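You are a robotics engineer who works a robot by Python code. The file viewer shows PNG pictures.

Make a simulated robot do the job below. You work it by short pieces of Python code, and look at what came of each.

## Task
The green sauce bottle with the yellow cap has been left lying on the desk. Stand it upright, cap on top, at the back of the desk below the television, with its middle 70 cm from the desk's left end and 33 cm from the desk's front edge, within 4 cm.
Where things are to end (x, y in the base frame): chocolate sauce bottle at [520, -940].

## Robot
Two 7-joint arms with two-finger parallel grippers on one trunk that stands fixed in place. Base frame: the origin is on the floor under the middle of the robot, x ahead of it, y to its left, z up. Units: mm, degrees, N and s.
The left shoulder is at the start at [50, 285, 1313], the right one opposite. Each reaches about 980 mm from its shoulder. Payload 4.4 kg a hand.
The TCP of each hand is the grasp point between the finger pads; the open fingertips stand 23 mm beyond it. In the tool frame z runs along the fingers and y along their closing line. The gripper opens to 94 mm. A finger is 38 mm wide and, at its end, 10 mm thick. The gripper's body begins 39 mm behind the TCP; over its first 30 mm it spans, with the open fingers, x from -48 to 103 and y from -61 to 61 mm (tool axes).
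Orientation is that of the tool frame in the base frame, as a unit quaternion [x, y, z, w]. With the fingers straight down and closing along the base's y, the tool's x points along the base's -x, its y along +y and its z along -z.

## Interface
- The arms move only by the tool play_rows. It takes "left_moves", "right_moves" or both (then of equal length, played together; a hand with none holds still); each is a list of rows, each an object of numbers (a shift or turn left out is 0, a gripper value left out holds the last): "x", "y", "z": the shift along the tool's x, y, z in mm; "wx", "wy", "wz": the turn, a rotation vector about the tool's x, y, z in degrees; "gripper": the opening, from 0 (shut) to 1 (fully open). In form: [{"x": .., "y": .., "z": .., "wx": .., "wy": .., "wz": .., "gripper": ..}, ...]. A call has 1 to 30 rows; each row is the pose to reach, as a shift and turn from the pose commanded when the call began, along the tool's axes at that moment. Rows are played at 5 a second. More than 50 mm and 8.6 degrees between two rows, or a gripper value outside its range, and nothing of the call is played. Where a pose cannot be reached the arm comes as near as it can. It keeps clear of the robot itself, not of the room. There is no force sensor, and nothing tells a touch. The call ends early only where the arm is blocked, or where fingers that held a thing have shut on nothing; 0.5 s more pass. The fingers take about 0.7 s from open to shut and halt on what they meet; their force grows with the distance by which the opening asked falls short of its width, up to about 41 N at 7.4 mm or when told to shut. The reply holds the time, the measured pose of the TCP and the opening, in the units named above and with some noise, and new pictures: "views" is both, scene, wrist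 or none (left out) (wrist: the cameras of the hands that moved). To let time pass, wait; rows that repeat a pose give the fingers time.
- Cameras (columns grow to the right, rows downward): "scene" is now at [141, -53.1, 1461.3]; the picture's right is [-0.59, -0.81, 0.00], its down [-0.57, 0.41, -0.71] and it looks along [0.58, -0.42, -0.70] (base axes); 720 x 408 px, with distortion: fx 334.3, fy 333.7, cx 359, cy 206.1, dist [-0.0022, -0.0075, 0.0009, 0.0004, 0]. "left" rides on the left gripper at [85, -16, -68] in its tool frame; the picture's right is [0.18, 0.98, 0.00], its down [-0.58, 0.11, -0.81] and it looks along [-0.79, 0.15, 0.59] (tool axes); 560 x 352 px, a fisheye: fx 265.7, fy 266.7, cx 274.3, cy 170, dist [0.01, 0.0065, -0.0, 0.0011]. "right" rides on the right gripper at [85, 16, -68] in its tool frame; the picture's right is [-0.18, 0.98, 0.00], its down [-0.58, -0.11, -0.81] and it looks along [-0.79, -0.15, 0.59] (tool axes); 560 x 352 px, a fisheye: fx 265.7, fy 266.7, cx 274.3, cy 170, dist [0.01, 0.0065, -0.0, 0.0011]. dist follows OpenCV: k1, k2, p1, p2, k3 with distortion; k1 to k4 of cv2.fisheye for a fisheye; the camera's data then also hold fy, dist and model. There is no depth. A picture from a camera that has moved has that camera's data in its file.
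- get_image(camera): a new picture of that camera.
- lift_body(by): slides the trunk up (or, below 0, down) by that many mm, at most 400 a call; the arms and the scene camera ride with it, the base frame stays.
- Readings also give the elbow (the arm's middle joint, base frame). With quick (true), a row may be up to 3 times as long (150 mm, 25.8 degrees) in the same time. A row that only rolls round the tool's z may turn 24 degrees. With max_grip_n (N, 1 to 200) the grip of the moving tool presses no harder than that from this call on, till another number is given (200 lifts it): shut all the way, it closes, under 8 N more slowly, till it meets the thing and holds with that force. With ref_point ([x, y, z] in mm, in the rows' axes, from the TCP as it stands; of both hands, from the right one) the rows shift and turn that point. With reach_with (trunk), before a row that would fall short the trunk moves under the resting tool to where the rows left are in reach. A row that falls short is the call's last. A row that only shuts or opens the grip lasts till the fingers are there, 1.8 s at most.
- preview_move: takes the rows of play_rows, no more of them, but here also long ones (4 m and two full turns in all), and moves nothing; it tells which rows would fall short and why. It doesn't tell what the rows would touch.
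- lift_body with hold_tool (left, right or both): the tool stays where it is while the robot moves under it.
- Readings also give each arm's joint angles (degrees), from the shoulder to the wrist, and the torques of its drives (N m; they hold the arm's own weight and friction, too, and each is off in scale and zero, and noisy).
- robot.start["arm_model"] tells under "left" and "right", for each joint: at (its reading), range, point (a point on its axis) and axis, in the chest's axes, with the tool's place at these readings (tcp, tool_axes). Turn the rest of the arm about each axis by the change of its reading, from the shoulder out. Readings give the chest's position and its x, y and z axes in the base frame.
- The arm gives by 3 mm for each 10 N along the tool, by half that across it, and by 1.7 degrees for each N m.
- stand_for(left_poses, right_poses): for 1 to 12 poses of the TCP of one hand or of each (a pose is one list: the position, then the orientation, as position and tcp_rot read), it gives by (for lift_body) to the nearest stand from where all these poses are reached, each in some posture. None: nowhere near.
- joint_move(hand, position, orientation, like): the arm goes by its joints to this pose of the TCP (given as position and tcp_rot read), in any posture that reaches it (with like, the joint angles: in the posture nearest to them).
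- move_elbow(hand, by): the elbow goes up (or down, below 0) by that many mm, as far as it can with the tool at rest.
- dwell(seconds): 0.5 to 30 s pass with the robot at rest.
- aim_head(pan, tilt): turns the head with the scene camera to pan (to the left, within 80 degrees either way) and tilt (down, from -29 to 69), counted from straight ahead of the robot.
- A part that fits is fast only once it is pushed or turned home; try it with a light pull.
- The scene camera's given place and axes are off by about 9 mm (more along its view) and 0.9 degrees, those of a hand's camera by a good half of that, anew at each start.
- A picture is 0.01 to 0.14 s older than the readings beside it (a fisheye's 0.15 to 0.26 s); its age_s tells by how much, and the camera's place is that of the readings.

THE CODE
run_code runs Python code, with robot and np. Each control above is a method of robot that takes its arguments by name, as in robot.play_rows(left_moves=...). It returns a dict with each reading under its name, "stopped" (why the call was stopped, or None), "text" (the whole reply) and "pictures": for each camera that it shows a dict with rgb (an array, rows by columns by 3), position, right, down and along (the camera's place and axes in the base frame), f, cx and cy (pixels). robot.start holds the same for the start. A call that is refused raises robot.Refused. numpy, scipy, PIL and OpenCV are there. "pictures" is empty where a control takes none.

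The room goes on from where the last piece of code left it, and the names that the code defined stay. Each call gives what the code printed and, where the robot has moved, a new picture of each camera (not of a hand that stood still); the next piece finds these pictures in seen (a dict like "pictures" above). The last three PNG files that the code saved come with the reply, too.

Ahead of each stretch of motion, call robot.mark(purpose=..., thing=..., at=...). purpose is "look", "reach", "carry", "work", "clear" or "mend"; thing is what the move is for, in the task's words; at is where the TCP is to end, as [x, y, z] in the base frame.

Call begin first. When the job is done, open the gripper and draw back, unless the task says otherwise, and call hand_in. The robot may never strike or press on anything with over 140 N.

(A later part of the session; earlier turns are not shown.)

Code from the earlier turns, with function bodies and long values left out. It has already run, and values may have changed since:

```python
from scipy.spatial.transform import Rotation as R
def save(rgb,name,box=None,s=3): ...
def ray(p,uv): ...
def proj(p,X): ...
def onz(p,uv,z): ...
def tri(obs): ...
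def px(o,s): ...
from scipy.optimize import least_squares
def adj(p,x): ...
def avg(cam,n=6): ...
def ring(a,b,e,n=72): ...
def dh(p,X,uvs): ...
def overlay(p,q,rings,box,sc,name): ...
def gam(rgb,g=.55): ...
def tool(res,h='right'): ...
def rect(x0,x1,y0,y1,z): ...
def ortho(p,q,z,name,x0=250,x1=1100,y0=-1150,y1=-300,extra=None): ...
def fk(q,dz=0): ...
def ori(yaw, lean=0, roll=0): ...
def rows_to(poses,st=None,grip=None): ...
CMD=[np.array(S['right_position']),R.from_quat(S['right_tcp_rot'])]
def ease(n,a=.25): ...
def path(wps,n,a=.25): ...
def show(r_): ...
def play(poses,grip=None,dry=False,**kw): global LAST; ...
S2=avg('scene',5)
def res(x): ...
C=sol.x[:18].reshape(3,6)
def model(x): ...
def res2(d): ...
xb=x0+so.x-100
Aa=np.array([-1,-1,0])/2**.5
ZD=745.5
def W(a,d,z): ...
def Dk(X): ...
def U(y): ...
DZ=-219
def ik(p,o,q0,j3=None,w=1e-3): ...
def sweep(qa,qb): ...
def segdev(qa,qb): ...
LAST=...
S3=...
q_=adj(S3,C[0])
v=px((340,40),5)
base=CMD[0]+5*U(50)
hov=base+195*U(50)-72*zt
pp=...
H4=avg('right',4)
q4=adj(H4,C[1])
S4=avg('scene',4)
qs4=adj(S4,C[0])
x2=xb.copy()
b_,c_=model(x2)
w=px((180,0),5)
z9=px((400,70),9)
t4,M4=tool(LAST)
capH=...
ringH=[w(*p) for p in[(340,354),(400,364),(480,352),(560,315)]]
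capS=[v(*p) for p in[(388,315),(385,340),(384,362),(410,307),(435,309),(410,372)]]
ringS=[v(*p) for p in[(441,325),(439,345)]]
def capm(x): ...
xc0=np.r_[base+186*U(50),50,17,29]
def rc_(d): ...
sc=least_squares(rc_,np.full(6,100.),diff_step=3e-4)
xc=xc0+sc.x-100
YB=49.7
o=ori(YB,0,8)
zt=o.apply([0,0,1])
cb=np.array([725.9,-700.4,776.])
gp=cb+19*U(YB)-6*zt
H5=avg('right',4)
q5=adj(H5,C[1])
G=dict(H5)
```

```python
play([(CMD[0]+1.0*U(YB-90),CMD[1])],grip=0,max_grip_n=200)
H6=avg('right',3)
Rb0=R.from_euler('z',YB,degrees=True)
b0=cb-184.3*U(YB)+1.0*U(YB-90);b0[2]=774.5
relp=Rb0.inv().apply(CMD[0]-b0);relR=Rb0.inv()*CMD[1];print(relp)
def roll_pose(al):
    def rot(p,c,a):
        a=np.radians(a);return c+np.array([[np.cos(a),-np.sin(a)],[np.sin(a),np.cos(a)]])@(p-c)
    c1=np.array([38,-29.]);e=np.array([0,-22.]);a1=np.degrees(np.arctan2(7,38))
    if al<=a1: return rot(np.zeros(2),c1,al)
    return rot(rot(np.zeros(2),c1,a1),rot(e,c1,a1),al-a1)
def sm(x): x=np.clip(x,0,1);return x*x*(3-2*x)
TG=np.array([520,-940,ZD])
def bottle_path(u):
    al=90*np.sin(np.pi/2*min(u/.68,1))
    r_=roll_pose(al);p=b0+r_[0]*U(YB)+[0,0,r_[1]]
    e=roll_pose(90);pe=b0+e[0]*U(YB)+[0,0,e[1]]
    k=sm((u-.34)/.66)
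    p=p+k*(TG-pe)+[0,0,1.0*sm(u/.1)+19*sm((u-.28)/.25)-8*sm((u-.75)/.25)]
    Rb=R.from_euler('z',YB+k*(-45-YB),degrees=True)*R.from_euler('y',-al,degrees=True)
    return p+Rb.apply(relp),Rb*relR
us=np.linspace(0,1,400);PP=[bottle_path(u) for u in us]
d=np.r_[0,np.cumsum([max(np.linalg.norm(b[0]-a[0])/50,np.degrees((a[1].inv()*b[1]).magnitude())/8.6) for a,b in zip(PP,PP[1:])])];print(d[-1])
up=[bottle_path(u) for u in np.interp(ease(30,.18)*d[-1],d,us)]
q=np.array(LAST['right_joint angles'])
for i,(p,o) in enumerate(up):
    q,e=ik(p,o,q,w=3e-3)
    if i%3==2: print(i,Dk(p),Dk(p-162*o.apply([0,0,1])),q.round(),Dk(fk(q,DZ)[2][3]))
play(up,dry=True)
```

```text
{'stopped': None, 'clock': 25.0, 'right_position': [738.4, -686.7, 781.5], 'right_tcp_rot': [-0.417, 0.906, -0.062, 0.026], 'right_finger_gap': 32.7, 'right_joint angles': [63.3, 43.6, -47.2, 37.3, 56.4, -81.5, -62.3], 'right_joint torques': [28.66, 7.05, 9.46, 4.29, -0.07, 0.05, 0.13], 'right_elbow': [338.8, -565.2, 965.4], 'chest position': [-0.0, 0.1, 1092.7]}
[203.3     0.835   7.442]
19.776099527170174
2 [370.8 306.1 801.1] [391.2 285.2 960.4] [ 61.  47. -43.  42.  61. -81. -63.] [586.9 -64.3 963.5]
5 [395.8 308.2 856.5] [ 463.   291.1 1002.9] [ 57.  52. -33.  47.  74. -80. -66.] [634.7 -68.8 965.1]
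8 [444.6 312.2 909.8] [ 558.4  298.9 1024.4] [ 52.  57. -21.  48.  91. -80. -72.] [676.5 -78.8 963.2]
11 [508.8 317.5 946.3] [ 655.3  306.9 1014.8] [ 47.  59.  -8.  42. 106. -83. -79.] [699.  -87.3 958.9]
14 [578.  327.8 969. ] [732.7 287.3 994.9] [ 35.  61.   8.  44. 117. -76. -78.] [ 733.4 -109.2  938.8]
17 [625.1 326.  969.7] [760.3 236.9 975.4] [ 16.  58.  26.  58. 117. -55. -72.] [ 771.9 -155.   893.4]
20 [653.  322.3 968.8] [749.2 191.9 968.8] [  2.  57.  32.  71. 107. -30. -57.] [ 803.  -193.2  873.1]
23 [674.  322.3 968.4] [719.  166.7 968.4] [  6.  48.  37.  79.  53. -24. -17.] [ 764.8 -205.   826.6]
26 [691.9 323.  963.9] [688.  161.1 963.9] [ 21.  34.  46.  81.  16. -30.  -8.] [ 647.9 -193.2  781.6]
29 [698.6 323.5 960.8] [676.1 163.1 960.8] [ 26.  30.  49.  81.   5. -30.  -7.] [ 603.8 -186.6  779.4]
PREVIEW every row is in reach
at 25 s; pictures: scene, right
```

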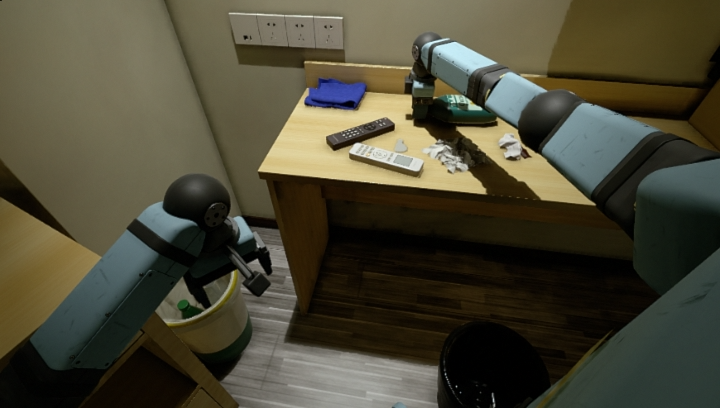

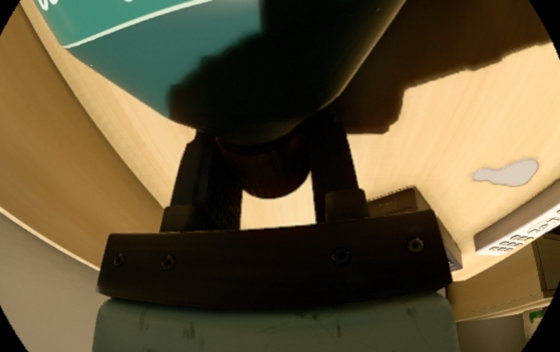

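```python
robot.mark(purpose='carry',thing='green sauce bottle',at=(up[-1][0]-[0,0,12]).tolist())
play(up)
H7=avg('right',3);S7=avg('scene',4)
save(np.hstack([gam(H6['rgb']),gam(H7['rgb'])]),'a.png',None,1.4)
save(gam(S7['rgb'],.7),'b.png',(460,10,640,160),6)
```

```text
{'stopped': None, 'clock': 32.4, 'right_position': [515.9, -934.1, 961.7], 'right_tcp_rot': [0.316, 0.634, -0.316, 0.631], 'right_finger_gap': 32.5, 'right_joint angles': [-45.5, 84.8, 31.8, 81.1, 163.0, 42.9, -69.2], 'right_joint torques': [12.27, 18.96, 20.06, 0.71, -1.36, 0.75, 0.15], 'right_elbow': [41.3, -703.9, 1059.8], 'chest position': [0.0, -1.0, 1092.5]}
at 32 s; pictures: scene, right, a.png, b.png
```

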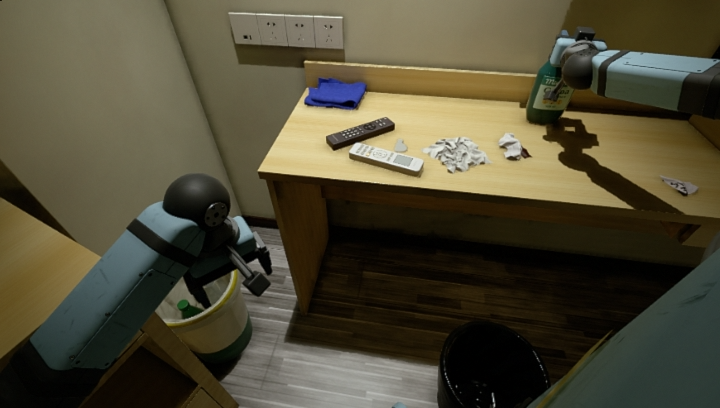

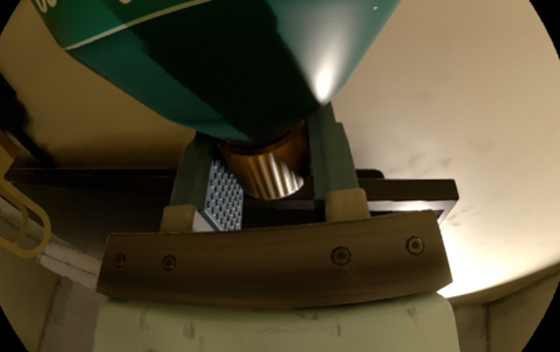

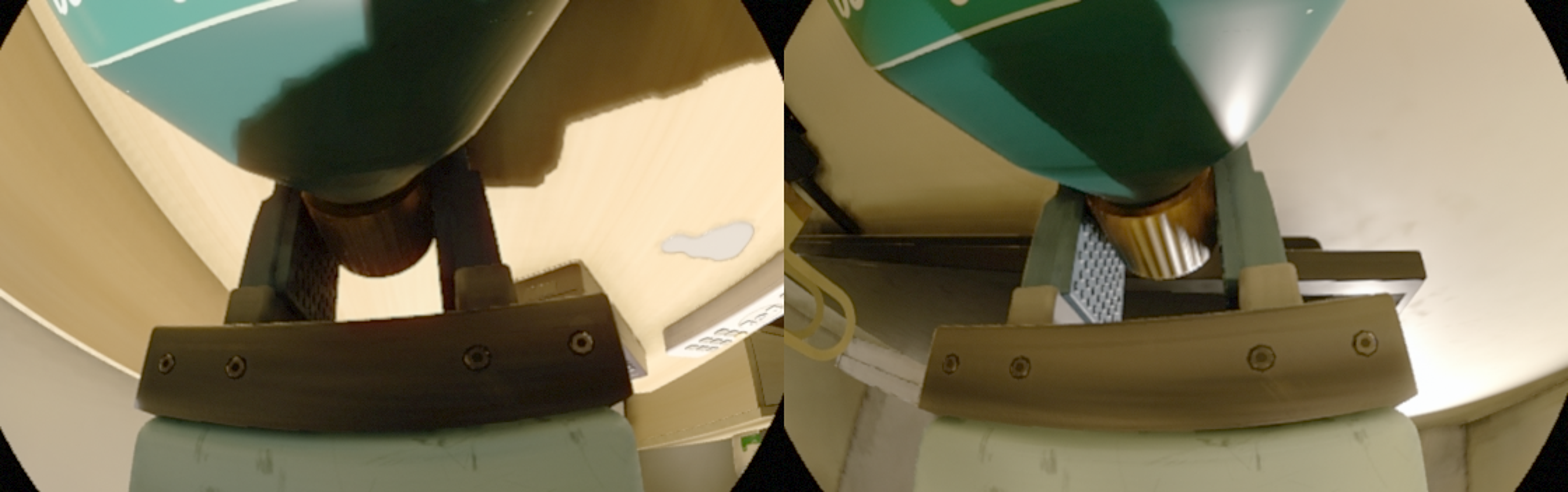

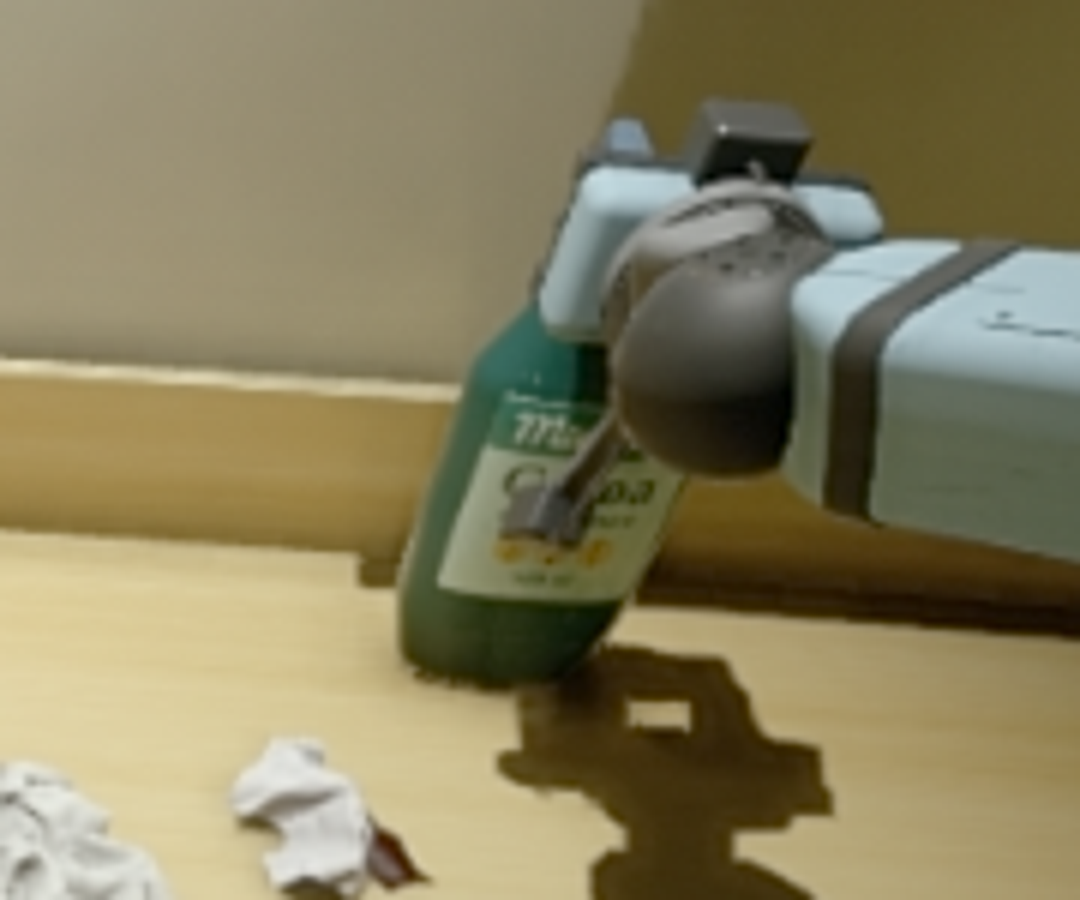

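```python
play(path([(CMD[0]-[0,0,13.5],CMD[1])],6,a=.4))
H8=avg('right',3);S8=avg('scene',4);qs8=adj(S8,C[0])
def upm(c,yaw=-45):
    out=[]
    for t,a,b,e in[(0,39,22,2.5),(38,49,28,2.5),(138,49,28,2.5),(184,17,17,2),(211,17,17,2)]:
        y,z=ring(a,b,e);out.append(np.array(c)+y[:,None]*U(yaw+90)+z[:,None]*U(yaw)+[0,0,t])
    return out
G=dict(S8);G['rgb']=gam(S8['rgb'],.7)
overlay(G,qs8,upm(TG),(500,20,620,140),8,'a.png')
save(np.hstack([gam(H7['rgb']),gam(H8['rgb'])]),'b.png',None,1.4)
```

```text
{'stopped': None, 'clock': 33.9, 'right_position': [515.2, -933.1, 957.4], 'right_tcp_rot': [0.312, 0.631, -0.319, 0.635], 'right_finger_gap': 32.2, 'right_joint angles': [-45.7, 85.8, 29.9, 80.5, 161.6, 43.5, -66.2], 'right_joint torques': [2.67, 12.4, 7.76, 2.07, 1.05, -1.15, 0.34], 'right_elbow': [46.9, -704.3, 1067.9], 'chest position': [-1.2, 1.1, 1092.4]}
at 34 s; pictures: scene, right, a.png, b.png
```

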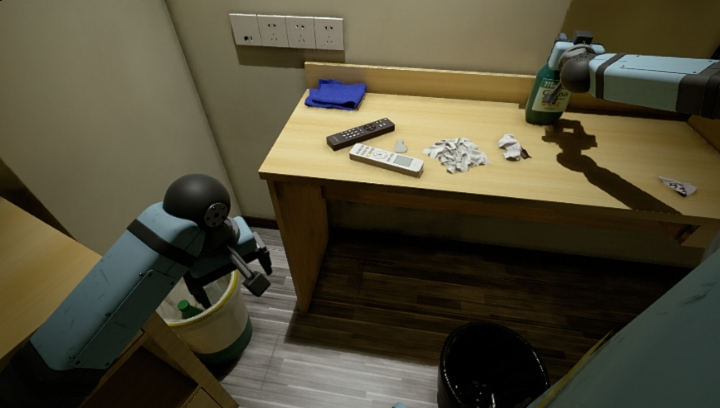

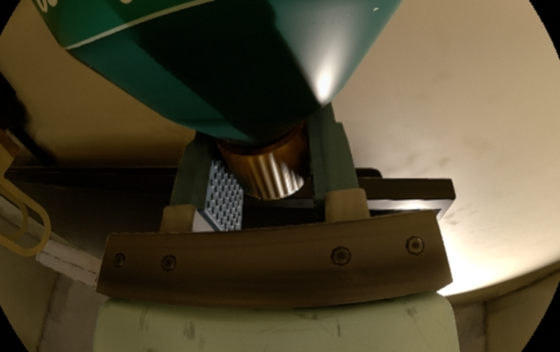

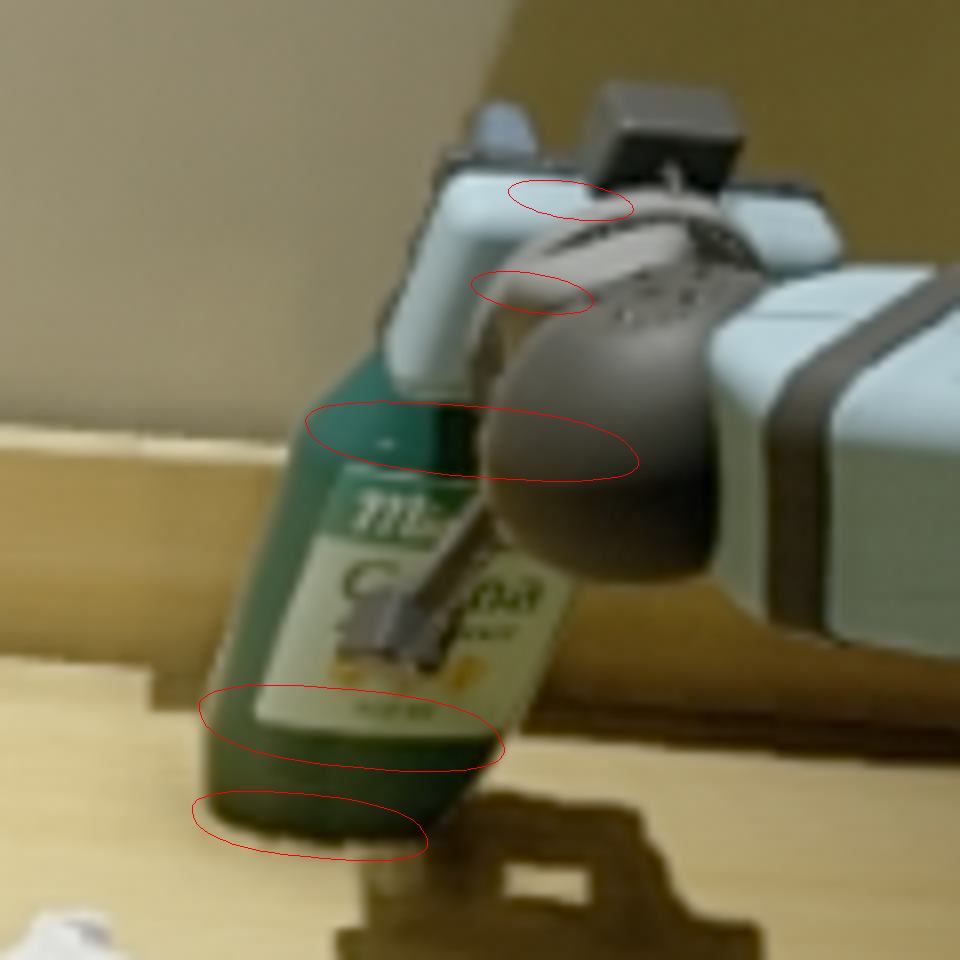

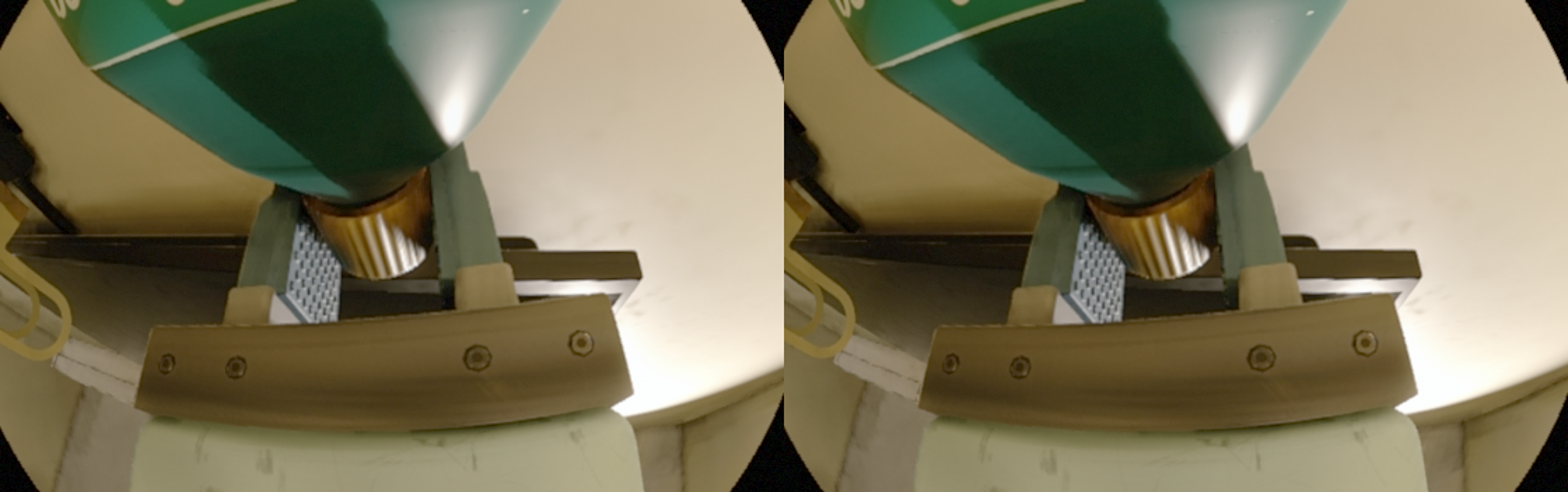

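```python
zt=CMD[1].apply([0,0,1]);p=CMD[0]+[0,0,9]
robot.mark(purpose='clear',thing='green sauce bottle',at=(p-140*zt+[0,0,30]).tolist())
play([(CMD[0]+[0,0,6],CMD[1]),(p,CMD[1]),(p,CMD[1])],grip=[0,0,.85])
H9=avg('right',3)
save(np.hstack([gam(H8['rgb']),gam(H9['rgb'])]),'b.png',None,1.4)
back=path([(p-55*zt+[0,0,6],CMD[1]),(p-140*zt+[0,0,30],CMD[1])],9,a=.35)
play(back,dry=True)
```

```text
{'stopped': None, 'clock': 35.5, 'right_position': [516.0, -933.2, 955.9], 'right_tcp_rot': [0.314, 0.631, -0.317, 0.634], 'right_finger_gap': 80.3, 'right_joint angles': [-45.3, 85.5, 30.0, 80.6, 161.7, 43.4, -66.6], 'right_joint torques': [8.89, 17.55, 16.67, 0.14, -0.69, 0.56, 0.16], 'right_elbow': [46.4, -705.1, 1063.6], 'chest position': [0.4, 1.1, 1092.3]}
PREVIEW every row is in reach
at 36 s; pictures: scene, right, b.png
```

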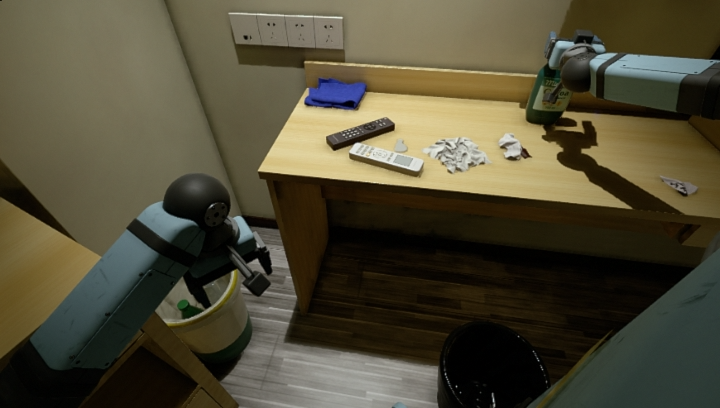

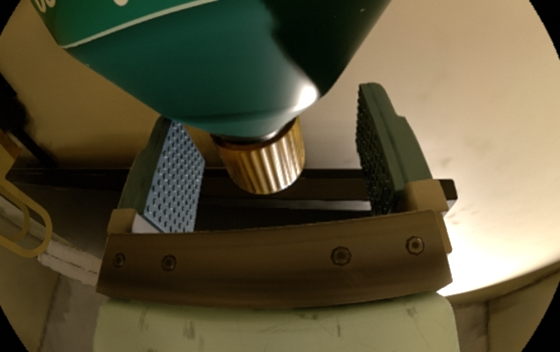

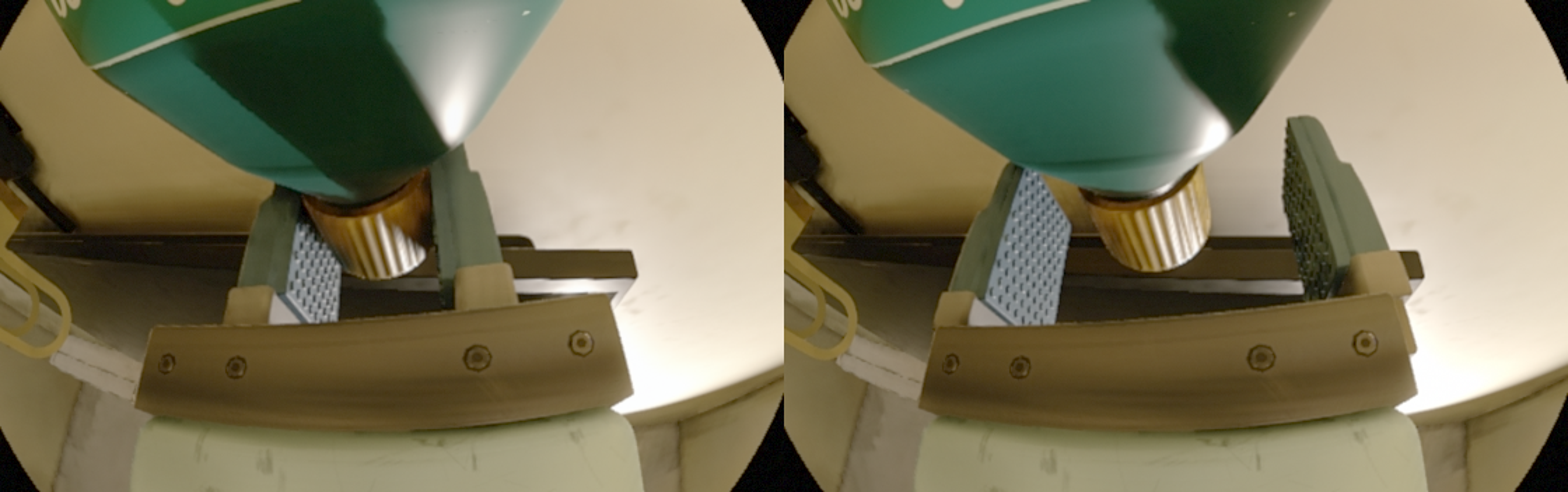

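```python
back=path([(p-55*zt+[0,0,5],CMD[1]),(p-150*zt+70*Aa+[0,0,25],CMD[1])],10,a=.35)
play(back)
S9=avg('scene',4);q9=adj(S9,C[0]);H10=avg('right',3);q10=adj(H10,C[1])
G=dict(S9);G['rgb']=gam(S9['rgb'],.7)
overlay(G,q9,upm([520,-940,751]),(500,20,620,140),8,'a.png')
overlay(H10,q10,upm([520,-940,751]),(0,0,560,352),2,'b.png')
save(np.vstack([S2['rgb'][60:215,240:720],S9['rgb'][60:215,240:720]]),'c.png',None,2.8)
```

```text
{'stopped': None, 'clock': 37.9, 'right_position': [374.1, -862.9, 981.3], 'right_tcp_rot': [0.315, 0.633, -0.316, 0.633], 'right_finger_gap': 80.3, 'right_joint angles': [-66.5, 61.6, 61.7, 107.8, 163.7, 45.7, -85.1], 'right_joint torques': [-0.71, 8.84, 17.54, 2.53, -0.94, 0.16, 0.23], 'right_elbow': [-115.1, -663.7, 1011.2], 'chest position': [0.3, 1.1, 1092.7]}
at 38 s; pictures: scene, right, a.png, b.png, c.png
```

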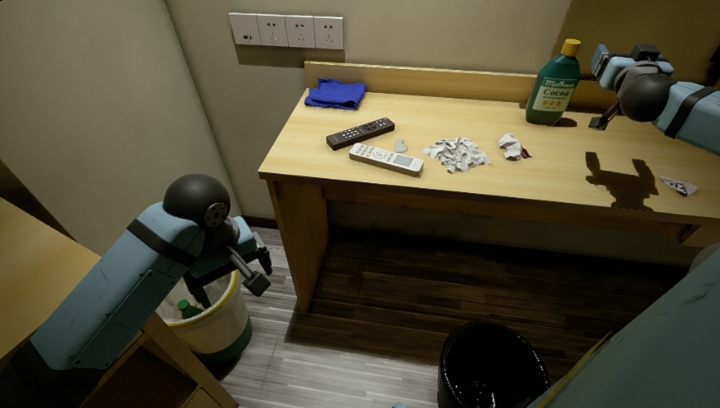

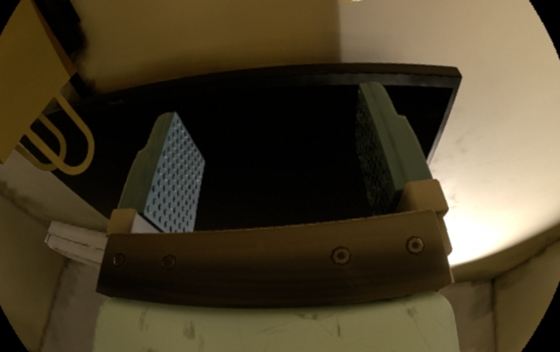

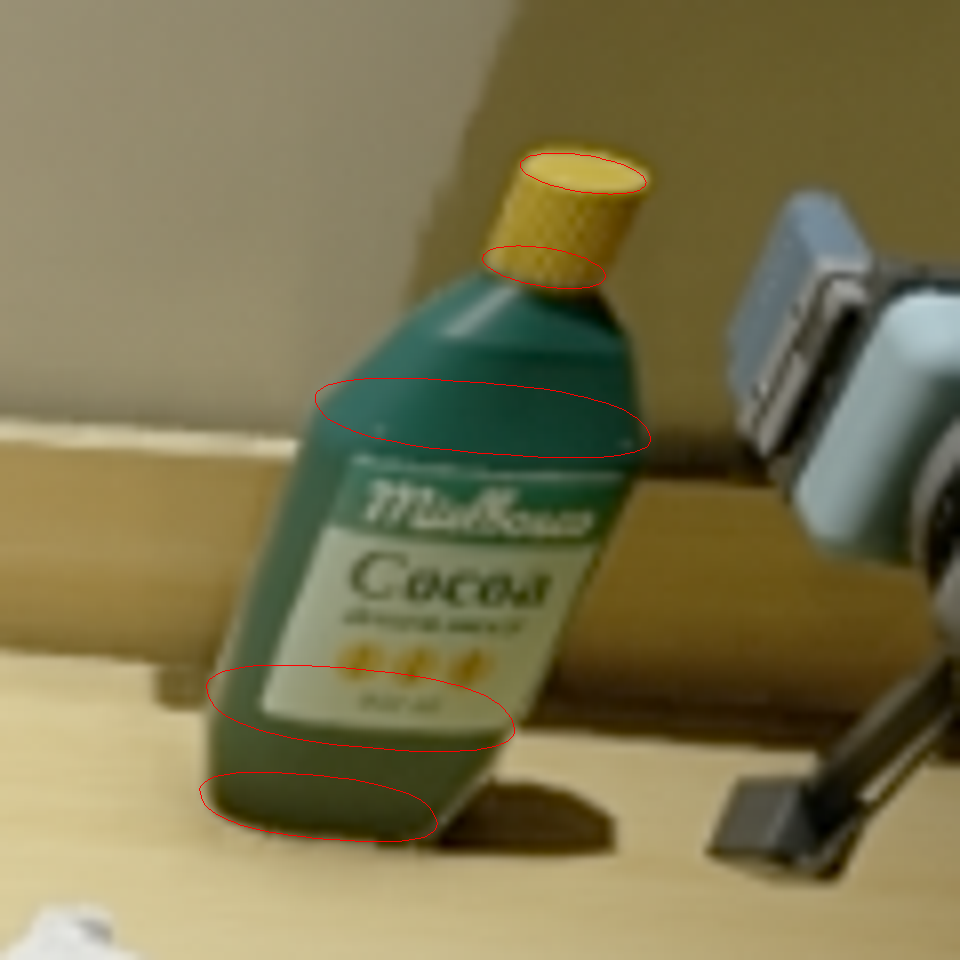

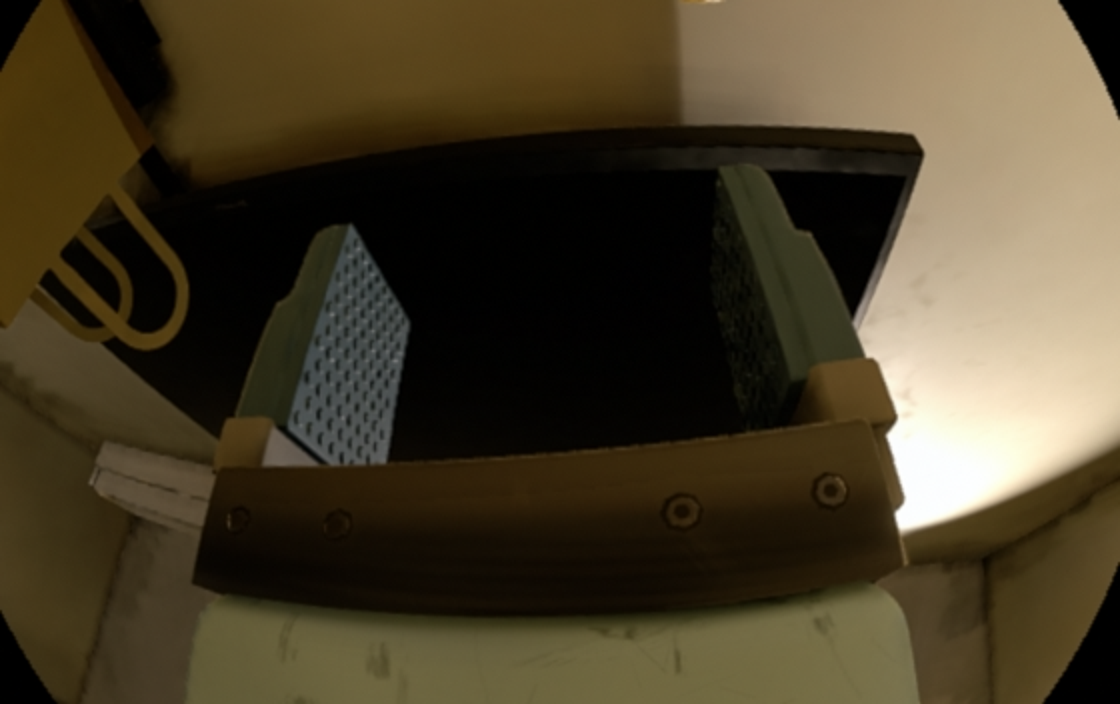

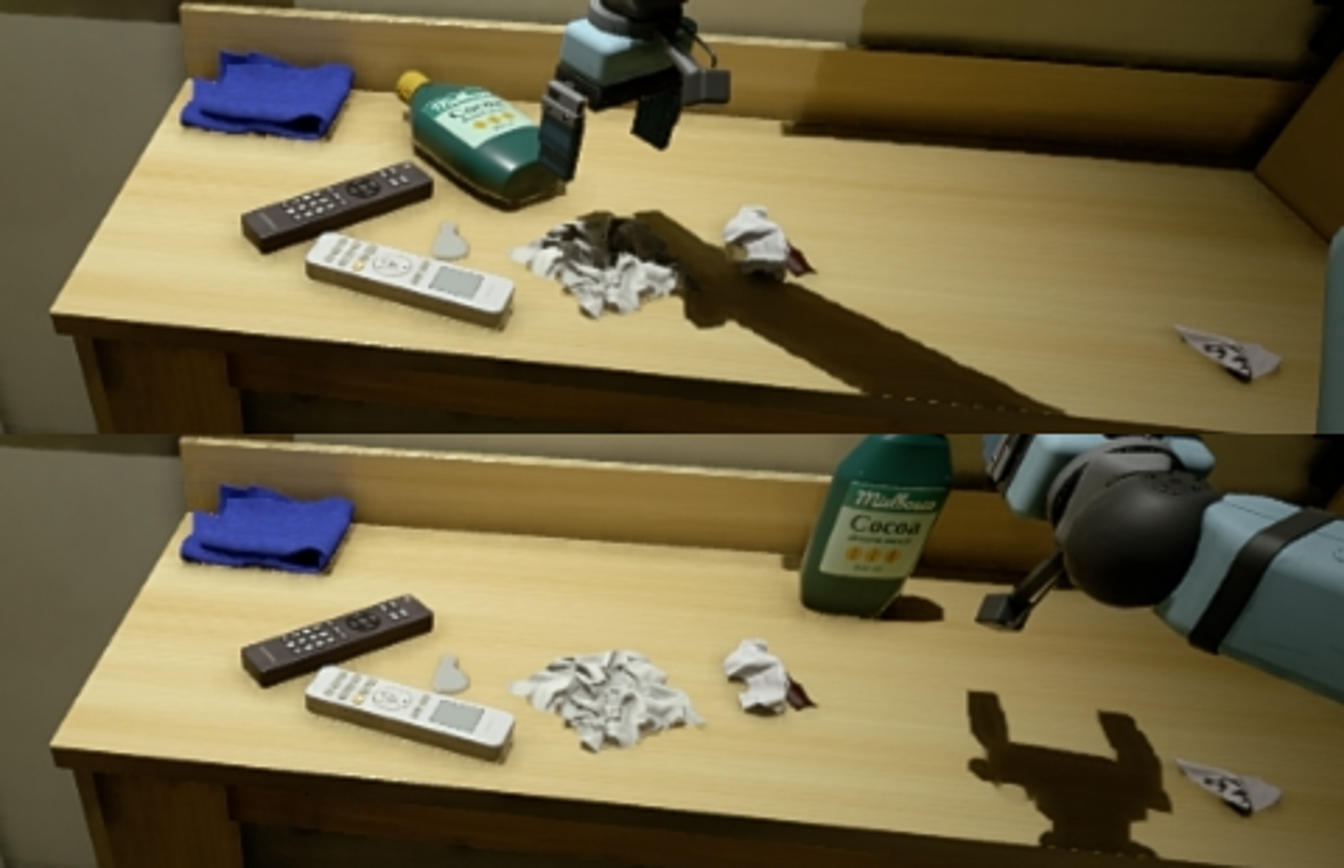

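Request:
hand_in()

```text
Handed in.
```

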